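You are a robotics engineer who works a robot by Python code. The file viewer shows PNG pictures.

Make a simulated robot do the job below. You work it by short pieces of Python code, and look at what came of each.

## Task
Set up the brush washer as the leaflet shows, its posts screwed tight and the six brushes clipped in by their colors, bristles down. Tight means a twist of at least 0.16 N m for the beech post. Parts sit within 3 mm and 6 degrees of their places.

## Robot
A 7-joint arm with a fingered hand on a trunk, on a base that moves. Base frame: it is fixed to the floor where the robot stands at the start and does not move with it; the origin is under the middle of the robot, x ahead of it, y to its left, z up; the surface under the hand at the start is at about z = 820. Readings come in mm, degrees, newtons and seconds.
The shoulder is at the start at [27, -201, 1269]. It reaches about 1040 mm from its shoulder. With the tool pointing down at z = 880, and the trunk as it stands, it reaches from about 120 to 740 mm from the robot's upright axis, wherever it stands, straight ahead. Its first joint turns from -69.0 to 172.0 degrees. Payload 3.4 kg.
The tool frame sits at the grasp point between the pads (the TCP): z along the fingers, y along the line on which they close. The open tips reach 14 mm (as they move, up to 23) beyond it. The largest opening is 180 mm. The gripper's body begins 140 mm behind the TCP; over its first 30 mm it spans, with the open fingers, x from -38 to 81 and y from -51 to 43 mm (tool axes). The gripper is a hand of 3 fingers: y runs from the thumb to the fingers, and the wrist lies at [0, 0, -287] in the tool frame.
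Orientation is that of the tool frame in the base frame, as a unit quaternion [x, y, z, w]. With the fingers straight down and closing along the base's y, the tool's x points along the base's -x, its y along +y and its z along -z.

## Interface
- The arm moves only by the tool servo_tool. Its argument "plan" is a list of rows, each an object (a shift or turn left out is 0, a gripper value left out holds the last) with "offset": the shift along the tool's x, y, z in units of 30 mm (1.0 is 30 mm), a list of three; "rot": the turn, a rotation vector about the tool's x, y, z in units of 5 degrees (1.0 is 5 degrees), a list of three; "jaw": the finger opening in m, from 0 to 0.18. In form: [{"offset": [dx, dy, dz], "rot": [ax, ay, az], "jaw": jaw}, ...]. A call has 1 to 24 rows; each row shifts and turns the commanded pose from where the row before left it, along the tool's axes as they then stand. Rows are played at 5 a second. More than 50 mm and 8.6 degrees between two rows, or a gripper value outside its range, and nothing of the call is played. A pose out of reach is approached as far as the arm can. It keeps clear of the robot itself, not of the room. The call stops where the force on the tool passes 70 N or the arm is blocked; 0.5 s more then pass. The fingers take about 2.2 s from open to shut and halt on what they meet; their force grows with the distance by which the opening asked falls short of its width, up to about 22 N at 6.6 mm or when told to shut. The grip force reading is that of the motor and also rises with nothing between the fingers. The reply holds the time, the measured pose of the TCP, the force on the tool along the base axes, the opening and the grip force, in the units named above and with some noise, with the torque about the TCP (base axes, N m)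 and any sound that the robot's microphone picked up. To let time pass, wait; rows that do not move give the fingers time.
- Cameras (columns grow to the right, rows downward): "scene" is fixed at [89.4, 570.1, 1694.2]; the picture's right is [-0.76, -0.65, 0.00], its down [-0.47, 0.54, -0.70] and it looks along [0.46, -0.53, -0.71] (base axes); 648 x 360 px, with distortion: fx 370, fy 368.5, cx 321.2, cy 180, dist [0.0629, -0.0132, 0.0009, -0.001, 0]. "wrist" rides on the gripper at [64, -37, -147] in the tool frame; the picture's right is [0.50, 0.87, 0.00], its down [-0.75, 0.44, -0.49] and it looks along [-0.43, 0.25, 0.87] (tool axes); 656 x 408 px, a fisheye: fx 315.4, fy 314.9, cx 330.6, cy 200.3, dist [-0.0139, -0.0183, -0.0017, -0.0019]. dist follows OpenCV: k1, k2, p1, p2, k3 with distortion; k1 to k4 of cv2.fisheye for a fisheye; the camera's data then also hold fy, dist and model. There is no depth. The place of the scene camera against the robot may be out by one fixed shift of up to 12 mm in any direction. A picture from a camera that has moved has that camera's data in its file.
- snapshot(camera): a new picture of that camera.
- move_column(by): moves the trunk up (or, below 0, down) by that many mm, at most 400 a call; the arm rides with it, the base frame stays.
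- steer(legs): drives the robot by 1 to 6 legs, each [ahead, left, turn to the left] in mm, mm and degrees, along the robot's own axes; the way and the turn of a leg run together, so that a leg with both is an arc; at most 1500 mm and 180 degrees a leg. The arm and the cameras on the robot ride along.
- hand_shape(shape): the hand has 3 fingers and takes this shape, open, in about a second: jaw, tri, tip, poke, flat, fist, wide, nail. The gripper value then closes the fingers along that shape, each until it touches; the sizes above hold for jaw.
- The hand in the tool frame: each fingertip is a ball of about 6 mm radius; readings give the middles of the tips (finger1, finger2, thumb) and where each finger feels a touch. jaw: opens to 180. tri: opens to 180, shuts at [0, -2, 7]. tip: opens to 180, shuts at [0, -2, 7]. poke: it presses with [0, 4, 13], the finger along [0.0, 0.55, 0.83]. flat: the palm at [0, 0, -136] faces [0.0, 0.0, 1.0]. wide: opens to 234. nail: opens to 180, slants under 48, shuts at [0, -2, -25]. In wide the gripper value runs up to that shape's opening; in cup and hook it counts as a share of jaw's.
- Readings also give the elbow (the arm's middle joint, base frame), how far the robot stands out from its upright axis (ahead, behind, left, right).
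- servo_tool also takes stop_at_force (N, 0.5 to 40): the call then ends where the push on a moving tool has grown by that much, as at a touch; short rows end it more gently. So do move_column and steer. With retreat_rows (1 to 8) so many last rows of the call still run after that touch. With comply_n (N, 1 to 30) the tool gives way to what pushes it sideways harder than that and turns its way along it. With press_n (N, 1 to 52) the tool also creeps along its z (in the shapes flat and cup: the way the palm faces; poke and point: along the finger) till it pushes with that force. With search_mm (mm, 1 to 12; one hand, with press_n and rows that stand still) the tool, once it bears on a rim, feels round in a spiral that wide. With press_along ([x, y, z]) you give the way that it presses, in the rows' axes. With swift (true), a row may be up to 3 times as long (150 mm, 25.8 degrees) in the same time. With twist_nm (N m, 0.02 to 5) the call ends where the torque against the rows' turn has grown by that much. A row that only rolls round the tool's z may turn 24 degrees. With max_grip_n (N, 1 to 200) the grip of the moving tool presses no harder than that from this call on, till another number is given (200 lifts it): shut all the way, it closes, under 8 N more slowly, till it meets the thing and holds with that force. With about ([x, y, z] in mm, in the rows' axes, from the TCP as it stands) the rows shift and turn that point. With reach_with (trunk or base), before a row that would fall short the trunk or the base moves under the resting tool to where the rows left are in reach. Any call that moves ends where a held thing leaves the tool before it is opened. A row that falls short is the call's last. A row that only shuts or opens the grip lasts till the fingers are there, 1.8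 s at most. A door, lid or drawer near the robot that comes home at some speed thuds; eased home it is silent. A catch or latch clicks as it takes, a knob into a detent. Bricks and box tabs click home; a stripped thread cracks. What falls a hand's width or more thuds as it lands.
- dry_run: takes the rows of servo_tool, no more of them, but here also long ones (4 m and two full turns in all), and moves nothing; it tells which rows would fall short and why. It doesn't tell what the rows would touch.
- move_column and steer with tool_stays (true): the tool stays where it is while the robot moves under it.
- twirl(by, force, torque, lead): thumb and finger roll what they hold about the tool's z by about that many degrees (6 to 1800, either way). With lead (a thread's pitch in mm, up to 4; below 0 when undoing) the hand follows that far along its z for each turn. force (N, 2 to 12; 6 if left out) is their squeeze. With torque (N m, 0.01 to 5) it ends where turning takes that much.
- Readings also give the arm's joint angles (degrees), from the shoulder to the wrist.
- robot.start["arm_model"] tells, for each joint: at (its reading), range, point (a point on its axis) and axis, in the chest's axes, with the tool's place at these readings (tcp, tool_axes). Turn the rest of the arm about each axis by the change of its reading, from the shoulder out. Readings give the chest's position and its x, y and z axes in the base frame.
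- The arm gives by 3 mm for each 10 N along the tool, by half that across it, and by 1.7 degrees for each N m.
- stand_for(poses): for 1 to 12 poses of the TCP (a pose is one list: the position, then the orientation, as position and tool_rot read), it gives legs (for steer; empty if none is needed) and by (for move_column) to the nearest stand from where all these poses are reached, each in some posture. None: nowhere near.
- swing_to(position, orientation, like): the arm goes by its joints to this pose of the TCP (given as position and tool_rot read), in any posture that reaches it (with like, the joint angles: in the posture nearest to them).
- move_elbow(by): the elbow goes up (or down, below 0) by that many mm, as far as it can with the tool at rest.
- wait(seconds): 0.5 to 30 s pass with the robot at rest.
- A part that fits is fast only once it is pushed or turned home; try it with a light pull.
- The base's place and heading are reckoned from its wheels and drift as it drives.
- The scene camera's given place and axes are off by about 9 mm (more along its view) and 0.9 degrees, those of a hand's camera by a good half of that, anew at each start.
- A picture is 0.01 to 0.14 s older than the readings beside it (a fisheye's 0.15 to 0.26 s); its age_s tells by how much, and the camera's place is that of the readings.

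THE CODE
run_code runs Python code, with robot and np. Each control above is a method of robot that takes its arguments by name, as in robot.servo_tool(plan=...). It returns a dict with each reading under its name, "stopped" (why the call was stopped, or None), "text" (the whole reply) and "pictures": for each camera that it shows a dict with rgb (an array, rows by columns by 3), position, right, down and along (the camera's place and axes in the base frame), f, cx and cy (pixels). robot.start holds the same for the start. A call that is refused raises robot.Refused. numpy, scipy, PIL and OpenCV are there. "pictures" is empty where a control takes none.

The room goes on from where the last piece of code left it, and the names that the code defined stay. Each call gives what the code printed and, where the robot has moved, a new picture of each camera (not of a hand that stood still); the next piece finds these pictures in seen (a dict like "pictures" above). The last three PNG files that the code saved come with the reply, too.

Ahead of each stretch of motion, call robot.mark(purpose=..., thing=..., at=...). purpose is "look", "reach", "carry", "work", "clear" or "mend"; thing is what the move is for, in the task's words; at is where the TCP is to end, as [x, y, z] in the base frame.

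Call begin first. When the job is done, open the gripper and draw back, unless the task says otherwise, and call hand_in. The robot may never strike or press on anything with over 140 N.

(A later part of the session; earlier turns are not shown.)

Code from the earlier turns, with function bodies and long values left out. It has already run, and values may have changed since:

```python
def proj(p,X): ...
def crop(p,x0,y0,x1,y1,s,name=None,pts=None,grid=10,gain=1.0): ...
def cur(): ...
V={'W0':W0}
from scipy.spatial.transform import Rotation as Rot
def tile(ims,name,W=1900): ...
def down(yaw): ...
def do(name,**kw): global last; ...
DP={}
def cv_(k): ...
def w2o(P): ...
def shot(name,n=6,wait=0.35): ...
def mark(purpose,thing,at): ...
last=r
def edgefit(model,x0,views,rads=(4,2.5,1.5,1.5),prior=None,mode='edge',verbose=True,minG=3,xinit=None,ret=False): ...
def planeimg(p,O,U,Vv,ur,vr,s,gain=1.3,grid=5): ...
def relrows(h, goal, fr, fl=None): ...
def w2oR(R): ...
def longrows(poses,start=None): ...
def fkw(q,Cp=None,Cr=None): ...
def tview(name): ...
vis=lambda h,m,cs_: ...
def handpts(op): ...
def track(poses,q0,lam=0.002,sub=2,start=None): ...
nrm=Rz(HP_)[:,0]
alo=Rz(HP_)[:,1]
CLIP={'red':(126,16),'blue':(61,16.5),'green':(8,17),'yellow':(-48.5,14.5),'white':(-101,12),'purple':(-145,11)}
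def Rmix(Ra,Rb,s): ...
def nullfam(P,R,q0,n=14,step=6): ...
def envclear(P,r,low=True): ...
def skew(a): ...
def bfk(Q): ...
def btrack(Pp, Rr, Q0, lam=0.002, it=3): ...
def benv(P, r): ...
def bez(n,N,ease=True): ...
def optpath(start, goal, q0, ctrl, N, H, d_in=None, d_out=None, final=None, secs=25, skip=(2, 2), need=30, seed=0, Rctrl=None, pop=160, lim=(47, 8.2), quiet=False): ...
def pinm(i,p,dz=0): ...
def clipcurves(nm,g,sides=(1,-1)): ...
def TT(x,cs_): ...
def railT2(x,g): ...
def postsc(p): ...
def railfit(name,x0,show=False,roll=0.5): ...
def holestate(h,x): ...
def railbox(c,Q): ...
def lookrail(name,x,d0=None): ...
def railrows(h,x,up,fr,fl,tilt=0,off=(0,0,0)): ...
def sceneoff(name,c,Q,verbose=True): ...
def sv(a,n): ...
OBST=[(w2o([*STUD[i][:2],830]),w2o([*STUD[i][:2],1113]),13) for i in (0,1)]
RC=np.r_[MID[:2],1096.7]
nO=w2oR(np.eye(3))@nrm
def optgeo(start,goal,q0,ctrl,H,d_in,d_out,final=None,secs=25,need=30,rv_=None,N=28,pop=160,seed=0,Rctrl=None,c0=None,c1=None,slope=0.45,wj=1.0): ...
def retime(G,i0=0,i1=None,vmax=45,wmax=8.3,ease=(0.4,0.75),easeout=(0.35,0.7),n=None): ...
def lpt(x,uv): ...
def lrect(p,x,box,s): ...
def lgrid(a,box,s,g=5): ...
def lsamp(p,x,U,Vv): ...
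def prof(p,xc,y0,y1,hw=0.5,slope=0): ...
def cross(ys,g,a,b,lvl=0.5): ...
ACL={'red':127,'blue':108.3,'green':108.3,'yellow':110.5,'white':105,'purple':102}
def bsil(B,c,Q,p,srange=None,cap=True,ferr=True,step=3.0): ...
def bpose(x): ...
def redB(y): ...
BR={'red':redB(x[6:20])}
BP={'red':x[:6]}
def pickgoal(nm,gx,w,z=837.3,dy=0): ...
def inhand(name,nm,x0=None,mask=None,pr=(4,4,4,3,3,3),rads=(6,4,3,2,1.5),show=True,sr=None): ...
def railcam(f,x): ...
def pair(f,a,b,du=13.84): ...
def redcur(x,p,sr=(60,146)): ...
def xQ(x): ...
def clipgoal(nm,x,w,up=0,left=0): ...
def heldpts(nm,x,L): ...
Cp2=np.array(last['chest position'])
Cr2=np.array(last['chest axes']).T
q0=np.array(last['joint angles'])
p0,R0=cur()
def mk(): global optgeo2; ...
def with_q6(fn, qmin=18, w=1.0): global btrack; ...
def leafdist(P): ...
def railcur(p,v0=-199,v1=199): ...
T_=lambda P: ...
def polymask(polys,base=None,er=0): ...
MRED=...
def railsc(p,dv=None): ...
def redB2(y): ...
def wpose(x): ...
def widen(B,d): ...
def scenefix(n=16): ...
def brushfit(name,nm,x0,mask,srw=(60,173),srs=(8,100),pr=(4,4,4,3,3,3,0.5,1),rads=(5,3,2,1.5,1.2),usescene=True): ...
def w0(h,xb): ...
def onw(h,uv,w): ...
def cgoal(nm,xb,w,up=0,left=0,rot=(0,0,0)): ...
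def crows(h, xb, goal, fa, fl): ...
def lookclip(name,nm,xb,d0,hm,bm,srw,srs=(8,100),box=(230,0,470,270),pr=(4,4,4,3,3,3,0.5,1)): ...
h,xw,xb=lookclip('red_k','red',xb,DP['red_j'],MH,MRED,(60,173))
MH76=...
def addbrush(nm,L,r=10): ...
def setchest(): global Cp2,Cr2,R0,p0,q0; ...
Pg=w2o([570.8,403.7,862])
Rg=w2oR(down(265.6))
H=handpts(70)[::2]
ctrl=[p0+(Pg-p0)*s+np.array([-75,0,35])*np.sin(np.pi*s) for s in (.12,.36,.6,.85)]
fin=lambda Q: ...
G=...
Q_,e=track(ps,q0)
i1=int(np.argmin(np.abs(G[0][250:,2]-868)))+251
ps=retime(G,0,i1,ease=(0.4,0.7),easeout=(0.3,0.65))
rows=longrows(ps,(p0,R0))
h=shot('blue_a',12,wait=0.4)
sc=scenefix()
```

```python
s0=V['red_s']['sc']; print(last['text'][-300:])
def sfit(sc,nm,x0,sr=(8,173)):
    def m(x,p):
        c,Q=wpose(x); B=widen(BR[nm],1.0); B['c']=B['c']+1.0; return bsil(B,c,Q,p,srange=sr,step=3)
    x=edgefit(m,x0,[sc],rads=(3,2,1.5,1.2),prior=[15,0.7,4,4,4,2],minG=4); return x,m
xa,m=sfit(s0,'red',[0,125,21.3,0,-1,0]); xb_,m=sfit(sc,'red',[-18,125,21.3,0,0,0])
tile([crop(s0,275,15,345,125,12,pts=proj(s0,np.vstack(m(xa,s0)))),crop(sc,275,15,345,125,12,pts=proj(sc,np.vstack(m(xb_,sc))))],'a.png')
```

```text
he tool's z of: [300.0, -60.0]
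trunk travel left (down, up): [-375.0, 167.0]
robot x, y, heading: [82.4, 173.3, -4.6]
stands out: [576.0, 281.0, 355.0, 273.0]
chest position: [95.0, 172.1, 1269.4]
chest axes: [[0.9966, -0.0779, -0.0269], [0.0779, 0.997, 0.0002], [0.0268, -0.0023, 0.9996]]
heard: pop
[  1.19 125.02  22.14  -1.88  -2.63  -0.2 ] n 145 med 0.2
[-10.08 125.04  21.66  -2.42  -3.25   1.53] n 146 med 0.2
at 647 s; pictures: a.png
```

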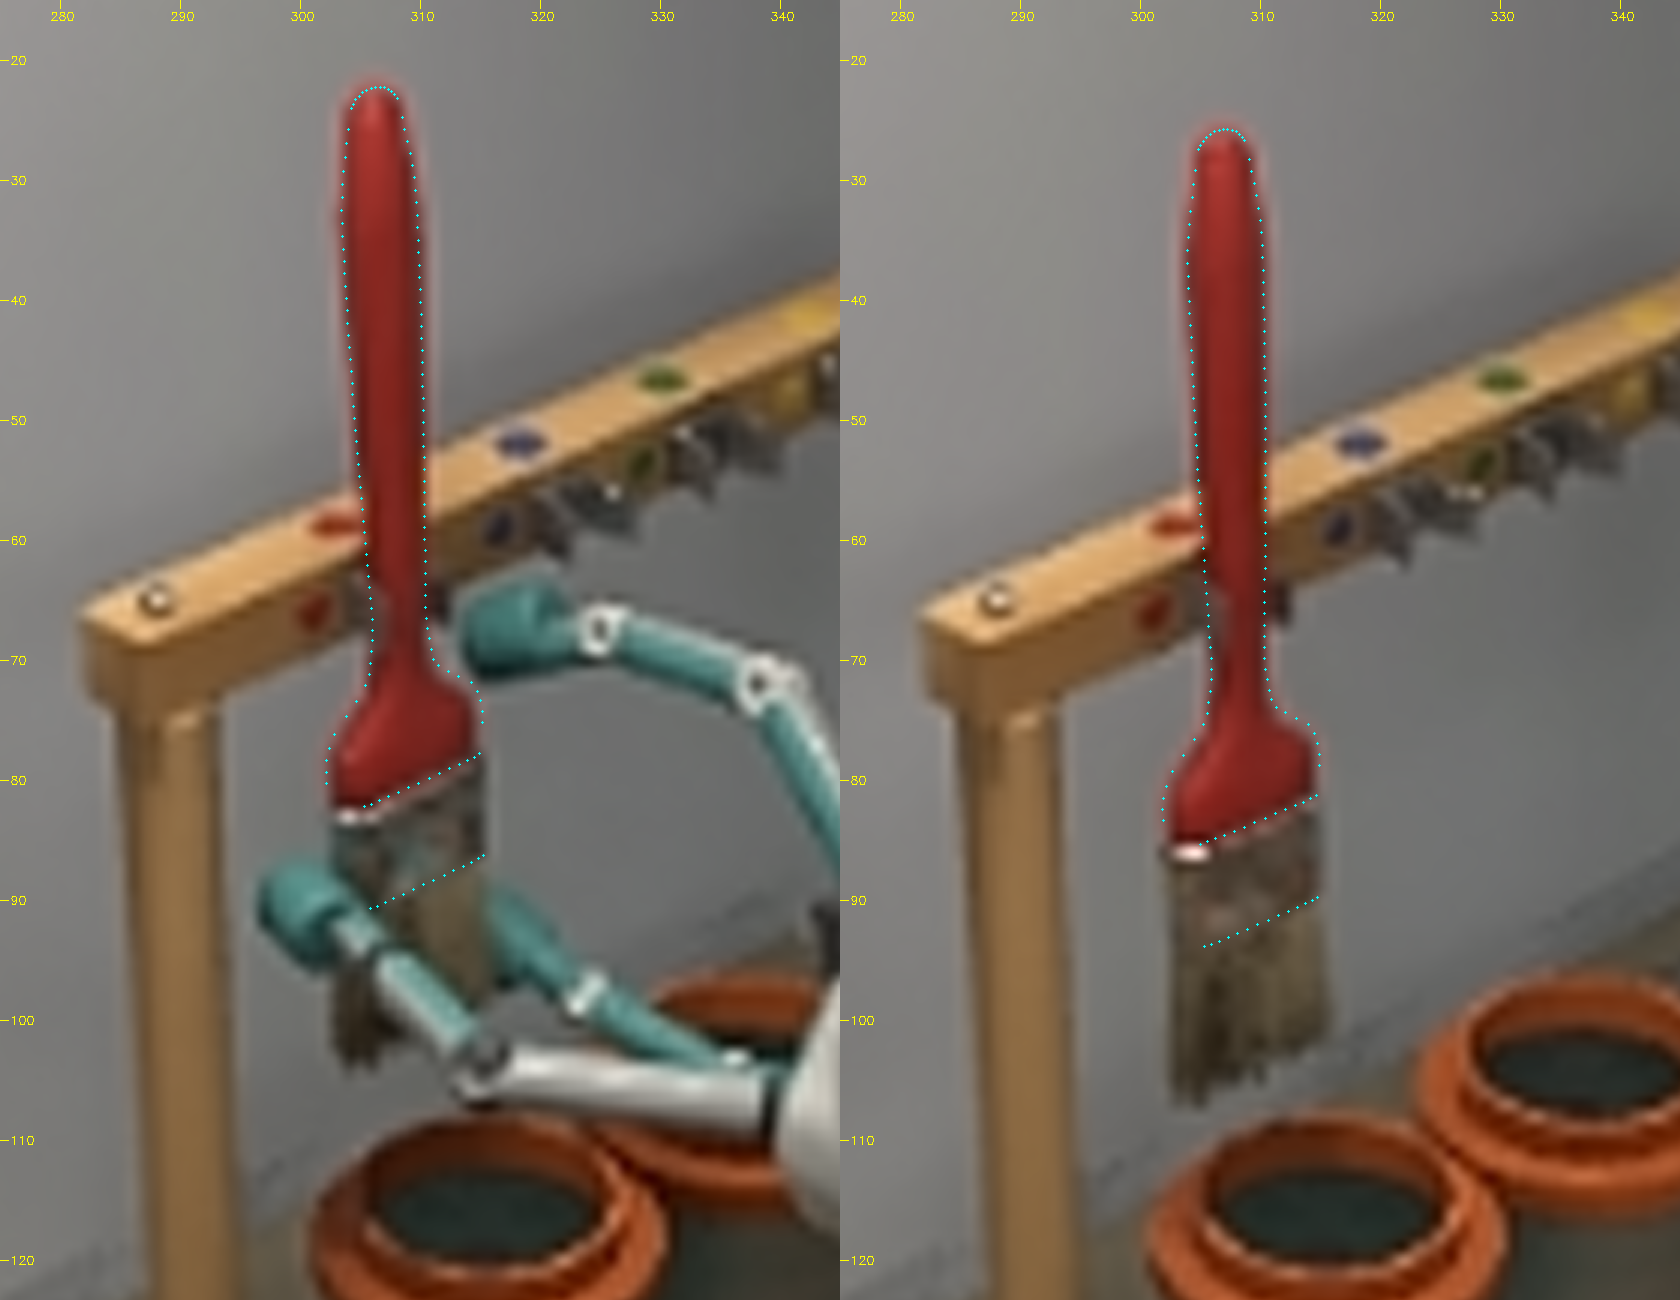

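```python
ACL['blue']=107.3
def blueB(y):
    s=[6,28,60,90,116,130,145,154]; c=np.interp(s,[6,30,116,150],[y[8]*0.75,y[8],y[8],y[9]])
    return {'a':ACL['blue'],'s':np.array(s,float),'b':np.array(y[:8]),'c':c,'f':[(y[10],12.3,y[9],5),(y[11],12.3,y[9],5)],'smax':152}
MH40=[[(118,162),(150,160),(236,148),(236,127),(298,126),(300,180),(250,190),(168,215),(170,310),(194,408),(108,408),(106,300),(112,210)],[(352,150),(358,125),(400,124),(435,138),(485,170),(520,172),(532,260),(530,408),(446,408),(466,300),(468,215),(400,180),(354,178)],[(300,205),(350,205),(350,258),(342,300),(344,408),(300,408),(304,300),(302,255)]]
h=cv_('blue_a'); h['mask']=polymask(MH40)
def m(x,p): return bsil(blueB(x[6:]),*bpose(x[:6]),p,srange=(8,152),step=2)
x=edgefit(m,[562.3,378.5,833,265.5,0,0, 6.6,10.2,9.2,7.7,6.3,9,12.2,12.4,3.9,5,154.5,184.5],[h],rads=(4,3,2,1.5,1.2),prior=[4,4,0.3,2,0.3,0.2]+[1.5]*8+[0.3,0.3,3,3])
BR['blue']=blueB(x[6:]); BP['blue']=x[:6]
crop(h,200,20,430,310,4.4,'a.png',pts=vis(h,h['mask'],m(x,h)),grid=20);
```

```text
[562.52 378.6  833.02 264.93   0.     0.     7.    10.27   9.61   8.63
   6.97   9.42  12.35  12.92   3.91   5.03 155.89 185.47] n 175 med 0.21
at 647 s; pictures: a.png
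```

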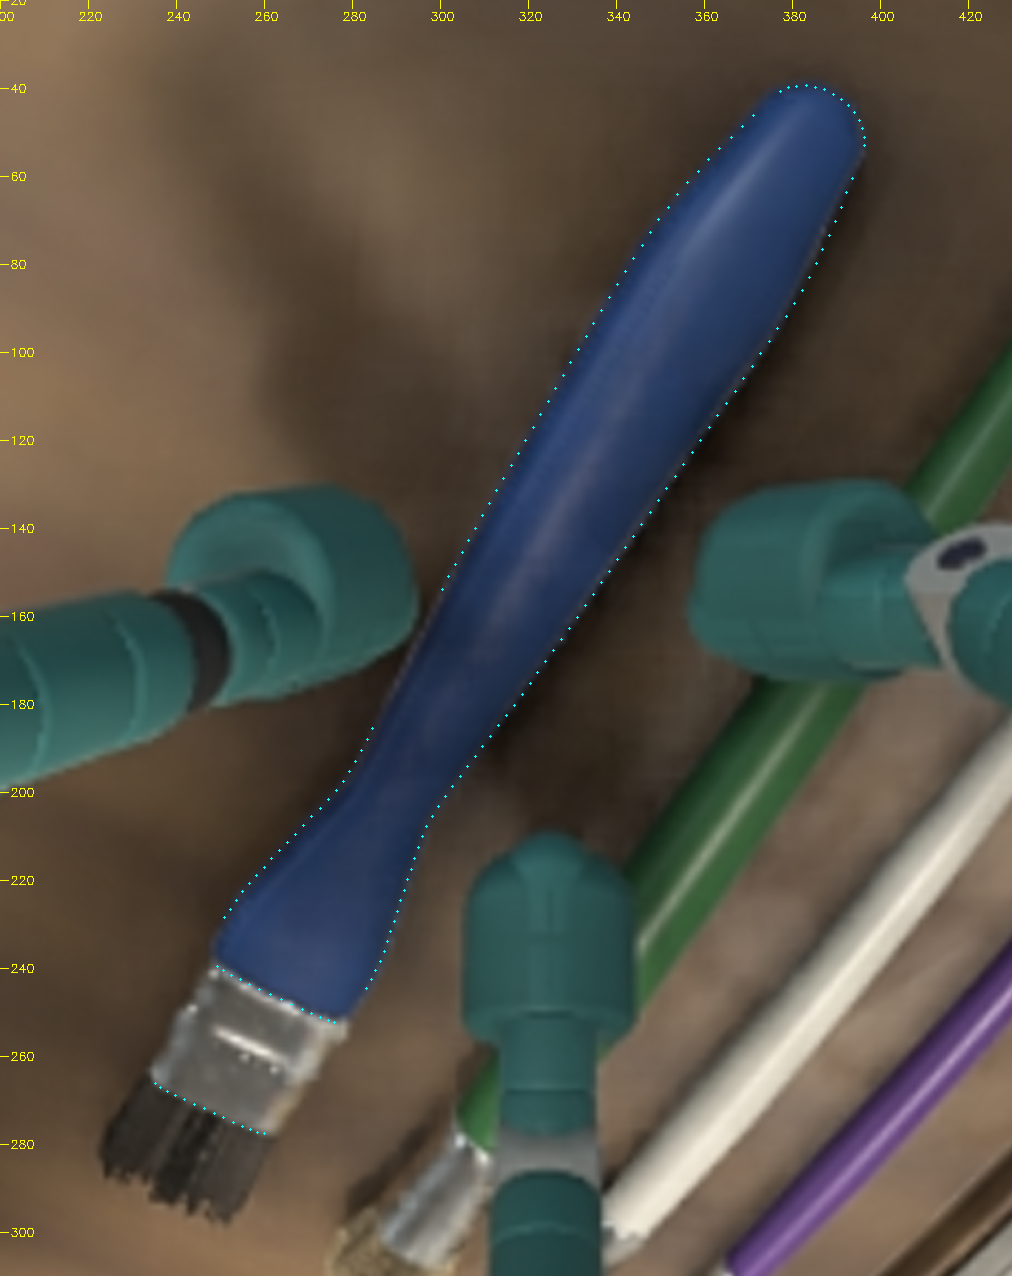

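```python
g=pickgoal('blue',25,16.8,z=838.0); print(g[0])
fr=np.array([4,6,5,3.5,2,1.5,1,1]); fr=fr/fr.sum(); fl=[.5,.4,.1,0,0,0,0,0]
mark('reach','blue brush',w2o(g[0]+[0,0,2]))
r=do('servo_tool',plan=relrows(h,g,fr,fl),stop_at_force=3)
h2=shot('blue_b',10,wait=0.3); h2['mask']=h['mask']
def trayfit(name,nm,mask,sr,pr=(4,4,4,2,0.5,0.2),cap=True):
    h=cv_(name); h['mask']=mask
    x=edgefit(lambda x,p:bsil(BR[nm],*bpose(x),p,srange=sr,step=2,cap=cap),BP[nm],[h],rads=(6,4,3,2,1.5),prior=list(pr))
    c,Q=bpose(x); t,R=h['T']; xb=np.r_[R.T@(c-t),np.degrees(Rot.from_matrix(R.T@Q).as_rotvec())]; print('brush in tool',xb.round(1))
    crop(h,170,0,500,340,3.8,'a.png',pts=vis(h,mask,bsil(BR[nm],c,Q,h,srange=sr,cap=cap)),grid=20); return h,x,xb
h2,x,xb=trayfit('blue_b','blue',h['mask'],(8,152))
```

```text
[569.51729484 403.07795524 838.        ]
shift [ -3.74  -0.08 -23.95] turn [ 0.3  -0.13  0.59]
t 648.7 stopped: None | pos [567.8, 402.7, 839.9] z [-0.004 -0.004 -1.   ] y [ 0.996 -0.086 -0.004] F [0.0, -0.4, -0.4] T [0.01, -0.01, 0.0] open 39.1 gf 0.1
   q [63.7, -14.9, -70.6, 58.1, -126.9, 96.5, -113.4] tips [[21.2, 13.6, 6.8], [-23.2, 13.4, 7.3], [-1.0, -26.5, 8.1]]
    {"joints allow a turn about the tool's z of": [300.0, -60.0]}
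[562.9  378.52 833.64 264.95  -0.16  -0.01] n 162 med 0.28
brush in tool [-22.2  -4.7   6.9  -0.1   0.1  -0. ]
at 649 s; pictures: scene, wrist, a.png
```

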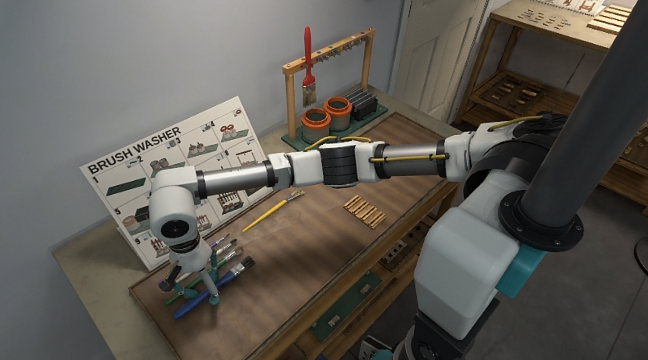

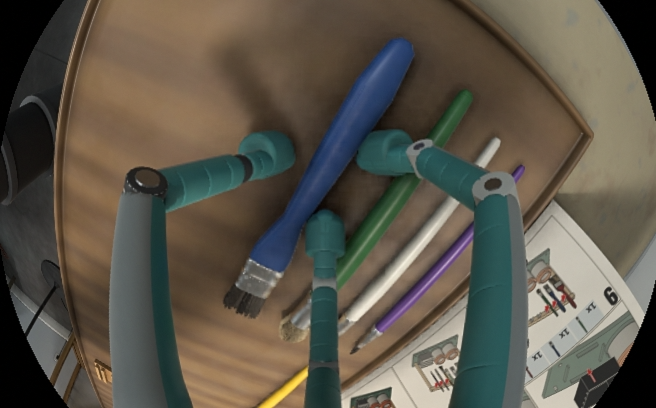

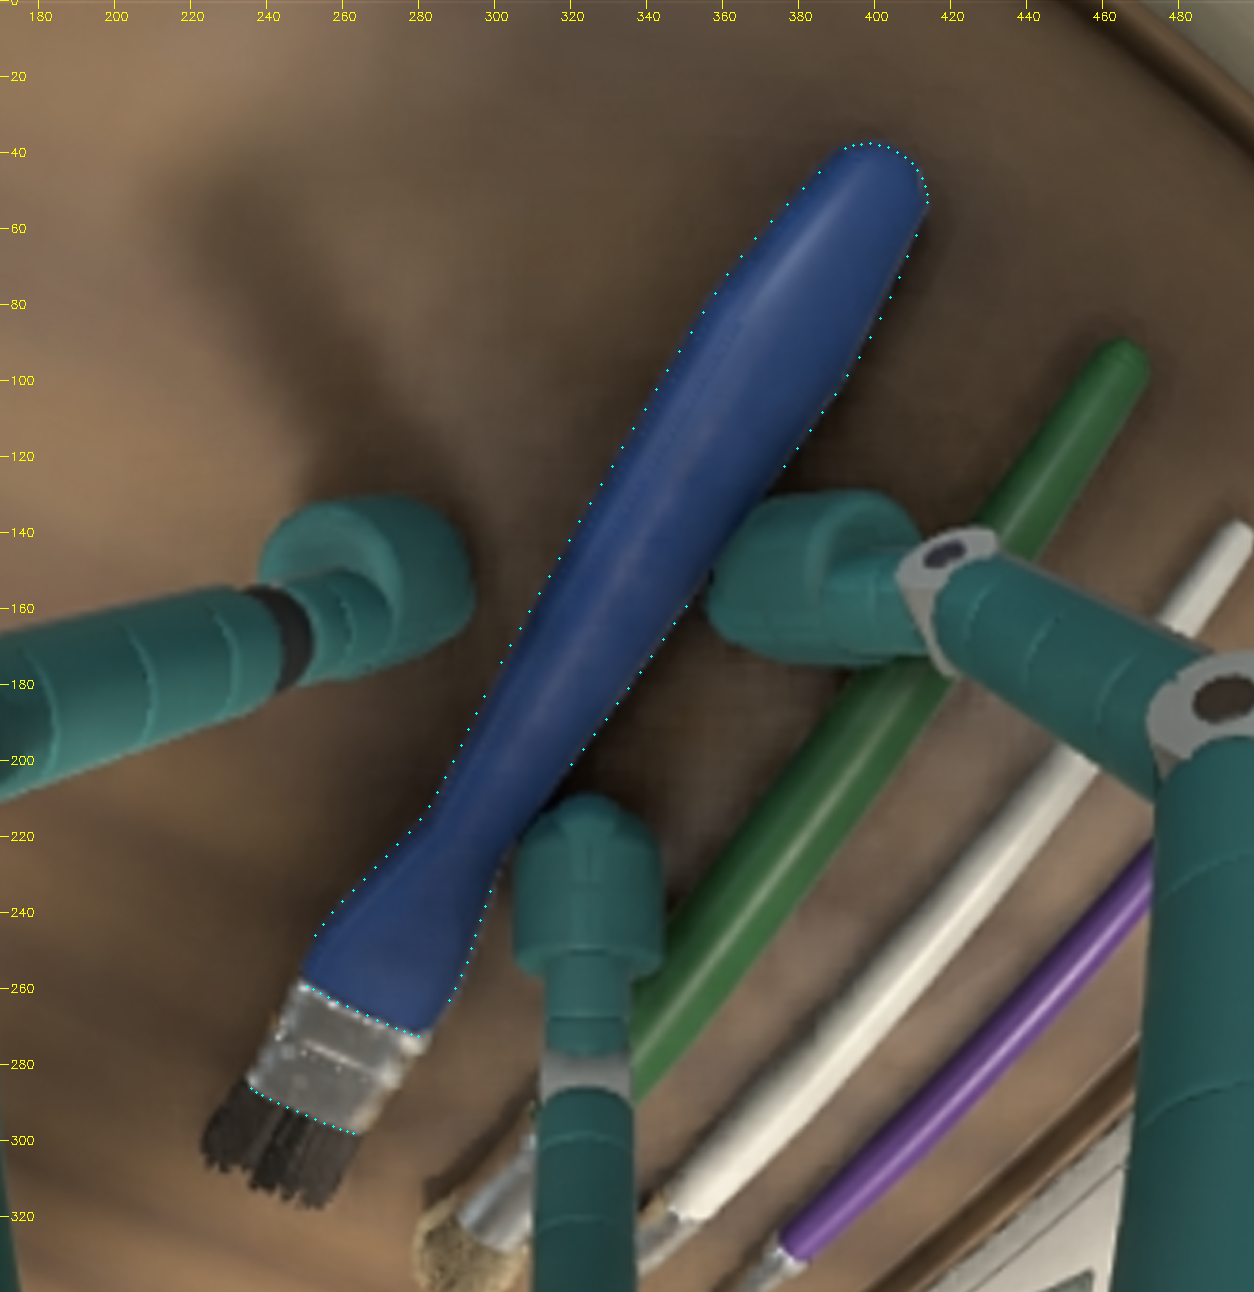

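```python
rows=[{'offset':[a/30,0,d/30]} for a,d in ((1.6,0.8),(1.2,1),(0,1),(0,1),(0,1),(0,1))]
r=do('servo_tool',plan=rows,stop_at_force=3)
shot('blue_c',10,wait=0.3); h2,x,xb=trayfit('blue_c','blue',h['mask'],(8,152))
```

```text
t 650.0 stopped: stopped in row 4: the force on the tool changed by as much as was asked; the commanded pose now lies on the row's line, as far along as the tool got | pos [567.3, 404.6, 839.9] z [-0.004 -0.004 -1.   ] y [ 0.996 -0.086 -0.004] F [-0.5, -1.1, 1.2] T [-0.03, -0.02, -0.03] open 39.1 gf 0.1
   q [63.8, -15.3, -70.7, 57.6, -126.9, 96.3, -113.4] tips [[23.1, 12.6, 6.6], [-23.0, 14.2, 6.6], [-1.0, -26.5, 8.1]]
    {'touch': [[21.8, 13.8, 15.1], None, None], "joints allow a turn about the tool's z of": [300.0, -60.0], 'stopped in row 4': "the force on the tool changed by as much as was asked; the commanded pose now lies on the row's line, as far along as the tool got"}
[563.65 378.27 834.16 264.97  -0.19  -0.01] n 161 med 0.28
brush in tool [-24.7  -4.2   6.1  -0.2  -0.    0. ]
at 650 s; pictures: scene, wrist, a.png
```

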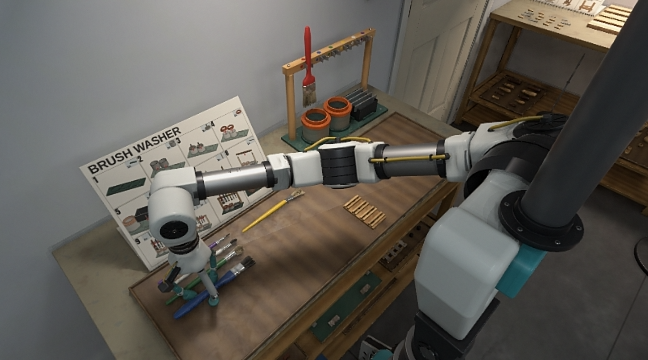

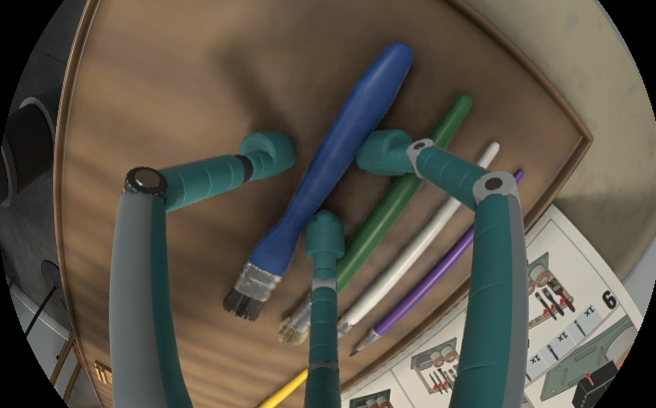

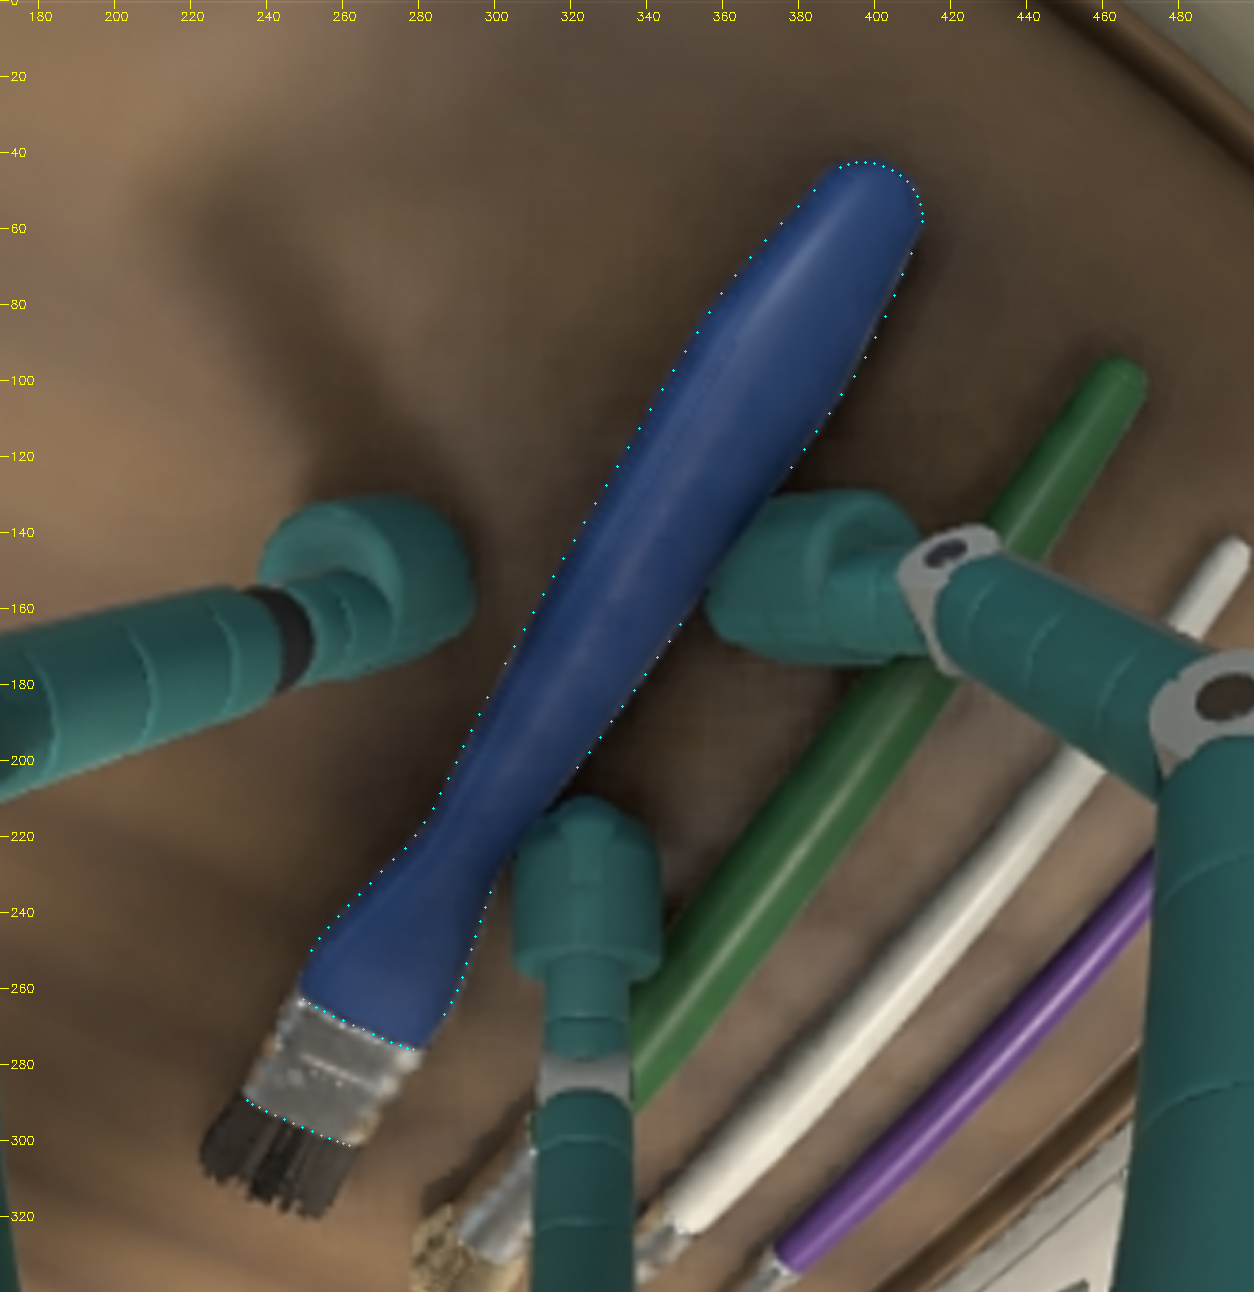

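```python
r=do('servo_tool',plan=[{'offset':[0,0,-0.4/30],'jaw':0.0228},{'jaw':0.0175},{},{}],max_grip_n=6.5)
MG=[[(132,165),(160,162),(246,150),(246,130),(306,128),(308,182),(255,192),(180,218),(178,310),(200,408),(112,408),(110,300),(120,210)],[(332,150),(340,130),(390,132),(415,142),(470,176),(505,178),(522,260),(522,408),(440,408),(455,300),(452,222),(385,192),(335,188)],[(302,190),(350,190),(350,245),(342,300),(344,408),(300,408),(304,300),(302,245)]]
def inhand(name,nm,x0,polys,pr=(4,4,2,1,3,3),rads=(6,4,3,2,1.5),sr=None,cap=True,box=(170,0,500,340)):
    f=tview(name); f['mask']=polymask(polys); sr=sr or (8,BR[nm].get('smax',146))
    x=edgefit(lambda x,p:bsil(BR[nm],np.array(x[:3]),xQ(x),p,srange=sr,step=2,cap=cap),x0,[f],rads=rads,prior=list(pr))
    crop(f,*box,3.8,'a.png',pts=vis(f,f['mask'],bsil(BR[nm],x[:3],xQ(x),f,srange=sr,cap=cap)),grid=20); return x
shot('blue_g',10,wait=0.3); xb=inhand('blue_g','blue',xb,MG)
```

```text
t 651.4 stopped: None | pos [567.5, 405.7, 838.2] z [-0.004 -0.004 -1.   ] y [ 0.996 -0.086 -0.004] F [0.4, 0.1, -0.7] T [-0.02, 0.02, 0.01] open 22.7 gf 6.8
   q [63.8, -15.3, -70.7, 57.4, -126.9, 96.2, -113.4] tips [[9.8, 8.5, 6.3], [-9.9, 7.7, 5.1], [0.0, -17.4, 7.2]]
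    {'mean force': [0.35, 0.3, -0.35], 'touch': [[10.0, 3.7, 6.2], [-10.7, 3.0, 5.5], [0.0, -12.7, 6.5]], "joints allow a turn about the tool's z of": [300.0, -60.0]}
[-25.02  -4.61   5.26  -0.94  -0.01  -0.78] n 145 med 0.29
at 651 s; pictures: scene, wrist, a.png
```

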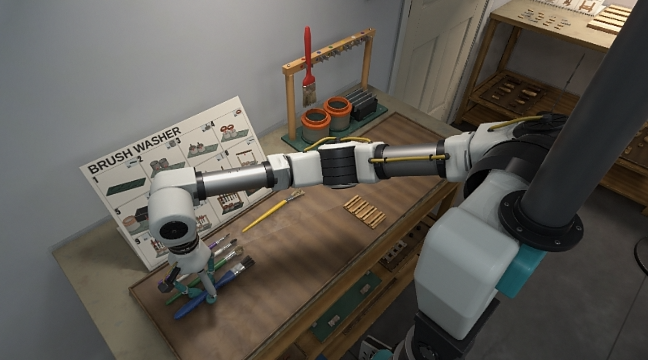

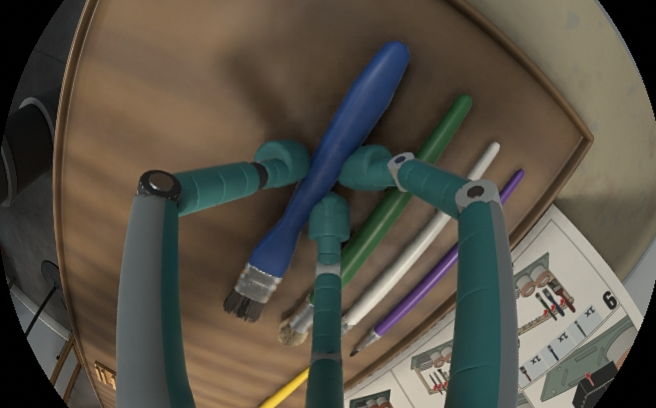

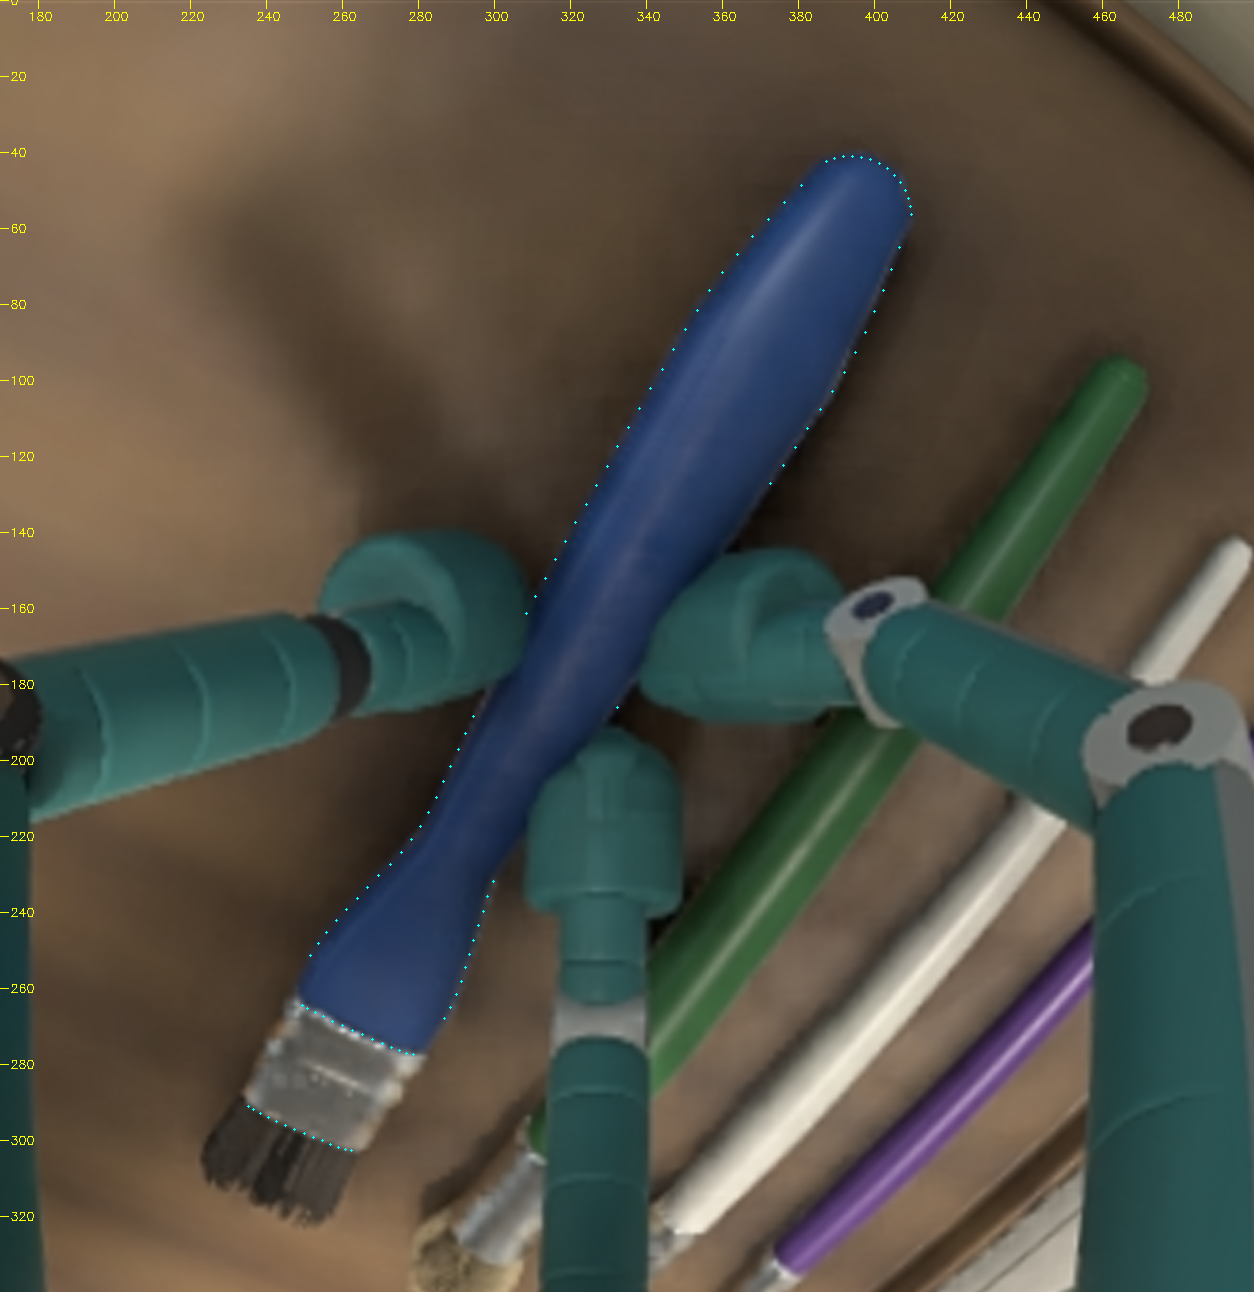

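```python
setchest()
LEN={'red':257,'blue':218,'green':220,'yellow':223,'white':209,'purple':203}
def plancarry(nm,xb,op,w=48,secs=45,qmin=16,need=42):
    setchest(); tg,Rg=cgoal(nm,xb,w); Pg=w2o(tg); Rg=w2oR(Rg)
    H=np.vstack([handpts(op)[::2],heldpts(nm,xb,LEN[nm])])
    ctrl=[p0+(Pg-p0)*s+np.array([-45,0,45])*np.sin(np.pi*s) for s in (.15,.38,.62,.85)]
    fin=lambda Q:np.maximum(0,24-Q[:,5])**2*1.0
    G=with_q6(lambda:optgeo((p0,R0),(Pg,Rg),q0,ctrl,H,np.array([0,0,65.]),-nO*60,final=fin,secs=secs,need=need,slope=0.55),qmin=qmin)
    for vm,wm in ((40,7.5),(44,8),(47,8.4)):
        ps=retime(G,wmax=wm,vmax=vm,ease=(0.2,0.5,0.8),easeout=(0.25,0.55,0.85))
        if len(ps)<=24: break
    Q_,e=track(ps,q0); print(len(ps),'rows')
    for (p,R),q in list(zip(ps,Q_[1:])): print(p.round(0),R[:,2].round(2),R[:,0].round(2),q.round(0))
    print(robot.dry_run(plan=longrows(ps[:24]))['text'][:60]); return ps
ZLOW=835
ps=plancarry('blue',xb,22)
```

```text
gens 73 cost 619
len 786 turn 127; clear [ 2. 18. 28. 36. 42. 46. 49. 51. 53. 55. 57. 59. 63. 64. 63. 68. 78. 90.
 93. 73. 58. 52. 42. 42. 40. 33. 21.  8.] arm 143.0 
  end [[8.0, 37.0, 15.0, 106.0, -138.0, 28.0, -92.0], [7.0, 49.0, 8.0, 109.0, -151.0, 25.0, -67.0]] maxstep 5.0 margin 8.0 min|q6| 25.0 err 0.0 elbow [ 141. -268.  973.]
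24 rows
[568. 404. 846.] [-0. -0. -1.] [ 0.09  1.   -0.  ] [  64.  -14.  -70.   58. -126.   97. -114.]
[573. 395. 862.] [-0.    0.02 -1.  ] [0.1  0.99 0.02] [  65.  -12.  -69.   62. -125.   97. -112.]
[583. 375. 883.] [ 0.01  0.08 -1.  ] [0.14 0.99 0.08] [  65.   -7.  -66.   68. -124.   98. -111.]
[597. 346. 905.] [ 0.03  0.16 -0.99] [0.18 0.97 0.17] [  64.   -1.  -63.   75. -122.   97. -109.]
[611. 315. 923.] [ 0.06  0.25 -0.97] [0.23 0.94 0.25] [  63.    5.  -59.   80. -120.   95. -109.]
[625. 284. 938.] [ 0.1   0.33 -0.94] [0.27 0.9  0.34] [  61.   12.  -56.   86. -118.   92. -109.]
[639. 252. 952.] [ 0.16  0.4  -0.9 ] [0.3  0.85 0.43] [  58.   18.  -52.   90. -117.   89. -108.]
[651. 220. 964.] [ 0.23  0.46 -0.86] [0.33 0.79 0.51] [  55.   23.  -48.   95. -116.   84. -108.]
[662. 187. 975.] [ 0.31  0.5  -0.81] [0.35 0.73 0.59] [  52.   28.  -44.   99. -115.   80. -108.]
[671. 155. 986.] [ 0.4   0.53 -0.75] [0.36 0.66 0.66] [  48.   33.  -40.  103. -115.   74. -107.]
[680. 123. 997.] [ 0.49  0.54 -0.68] [0.36 0.59 0.72] [  43.   38.  -36.  106. -115.   68. -107.]
[ 687.   91. 1009.] [ 0.58  0.53 -0.62] [0.35 0.52 0.78] [  39.   42.  -32.  109. -116.   62. -105.]
[ 693.   59. 1020.] [ 0.66  0.51 -0.55] [0.33 0.45 0.83] [  34.   46.  -28.  111. -117.   56. -103.]
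[ 699.   26. 1033.] [ 0.74  0.48 -0.47] [0.31 0.38 0.87] [  29.   49.  -24.  113. -119.   50. -101.]
[ 703.   -8. 1046.] [ 0.81  0.44 -0.4 ] [0.28 0.32 0.91] [  23.   52.  -19.  115. -121.   44.  -98.]
[ 707.  -43. 1059.] [ 0.86  0.38 -0.33] [0.24 0.26 0.93] [  18.   54.  -14.  116. -123.   38.  -95.]
[ 709.  -78. 1072.] [ 0.91  0.32 -0.27] [0.21 0.21 0.96] [  13.   55.   -9.  116. -126.   34.  -91.]
[ 712. -115. 1083.] [ 0.94  0.26 -0.21] [0.17 0.16 0.97] [   8.   55.   -3.  116. -129.   31.  -88.]
[ 715. -151. 1094.] [ 0.97  0.19 -0.15] [0.13 0.12 0.98] [   5.   53.    2.  116. -132.   29.  -85.]
[ 719. -188. 1104.] [ 0.99  0.11 -0.11] [0.1  0.08 0.99] [   2.   51.    7.  115. -135.   28.  -83.]
[ 725. -226. 1112.] [ 1.    0.04 -0.06] [0.06 0.04 1.  ] [   2.   48.   11.  113. -138.   27.  -82.]
[ 734. -256. 1118.] [ 1.   -0.03 -0.02] [0.02 0.01 1.  ] [   3.   45.   12.  111. -141.   27.  -81.]
[ 745. -274. 1121.] [ 1.   -0.07 -0.  ] [ 0.   -0.01  1.  ] [   5.   43.   13.  109. -143.   26.  -81.]
[ 754. -278. 1122.] [ 1.   -0.08  0.  ] [-0.   -0.01  1.  ] [   7.   42.   12.  107. -143.   26.  -81.]
every row is in reach
fingertips at the last pose, as now be
at 651 s; pictures: scene, wrist
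```

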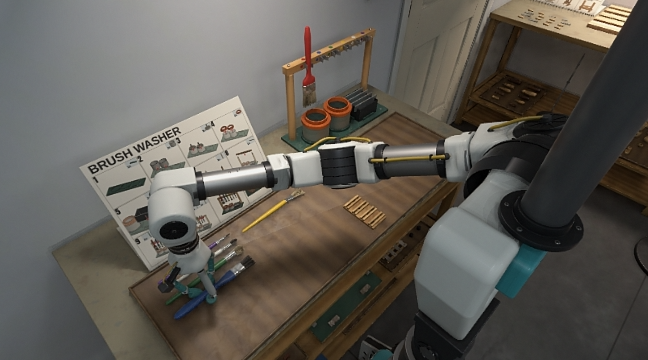

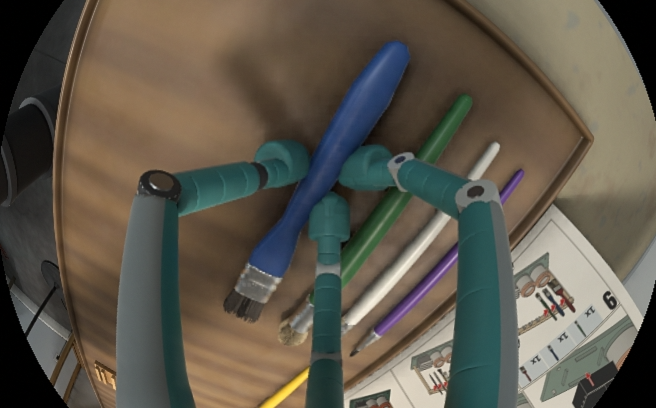

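```python
mark('carry','blue brush',ps[-1][0])
r=do('servo_tool',plan=longrows(ps,(p0,R0)))
h=shot('blue_i',10,wait=0.5); xb=inhand('blue_i','blue',xb,MG,pr=(4,4,3,3,8,3),rads=(10,8,6,4,3,2,1.5),box=(130,0,560,400))
```

```text
t 657.7 stopped: None | pos [752.8, -279.1, 1121.6] z [ 0.997 -0.079 -0.002] y [-0.079 -0.997 -0.017] F [-0.3, -0.2, -0.2] T [0.02, 0.02, -0.02] open 22.7 gf 6.2
   q [7.0, 41.7, 11.8, 109.1, -145.4, 27.9, -80.2] tips [[11.1, 6.9, 6.3], [-11.1, 7.2, 5.3], [0.5, -18.8, 7.0]]
    {'touch': [[11.4, 3.4, 5.9], [-10.5, 1.7, 7.0], [-0.1, -13.8, 7.0]], "joints allow a turn about the tool's z of": [240.0, -120.0]}
[-24.51  -5.59   7.46  -1.69   0.08  -1.23] n 146 med 0.21
at 658 s; pictures: scene, wrist, a.png
```

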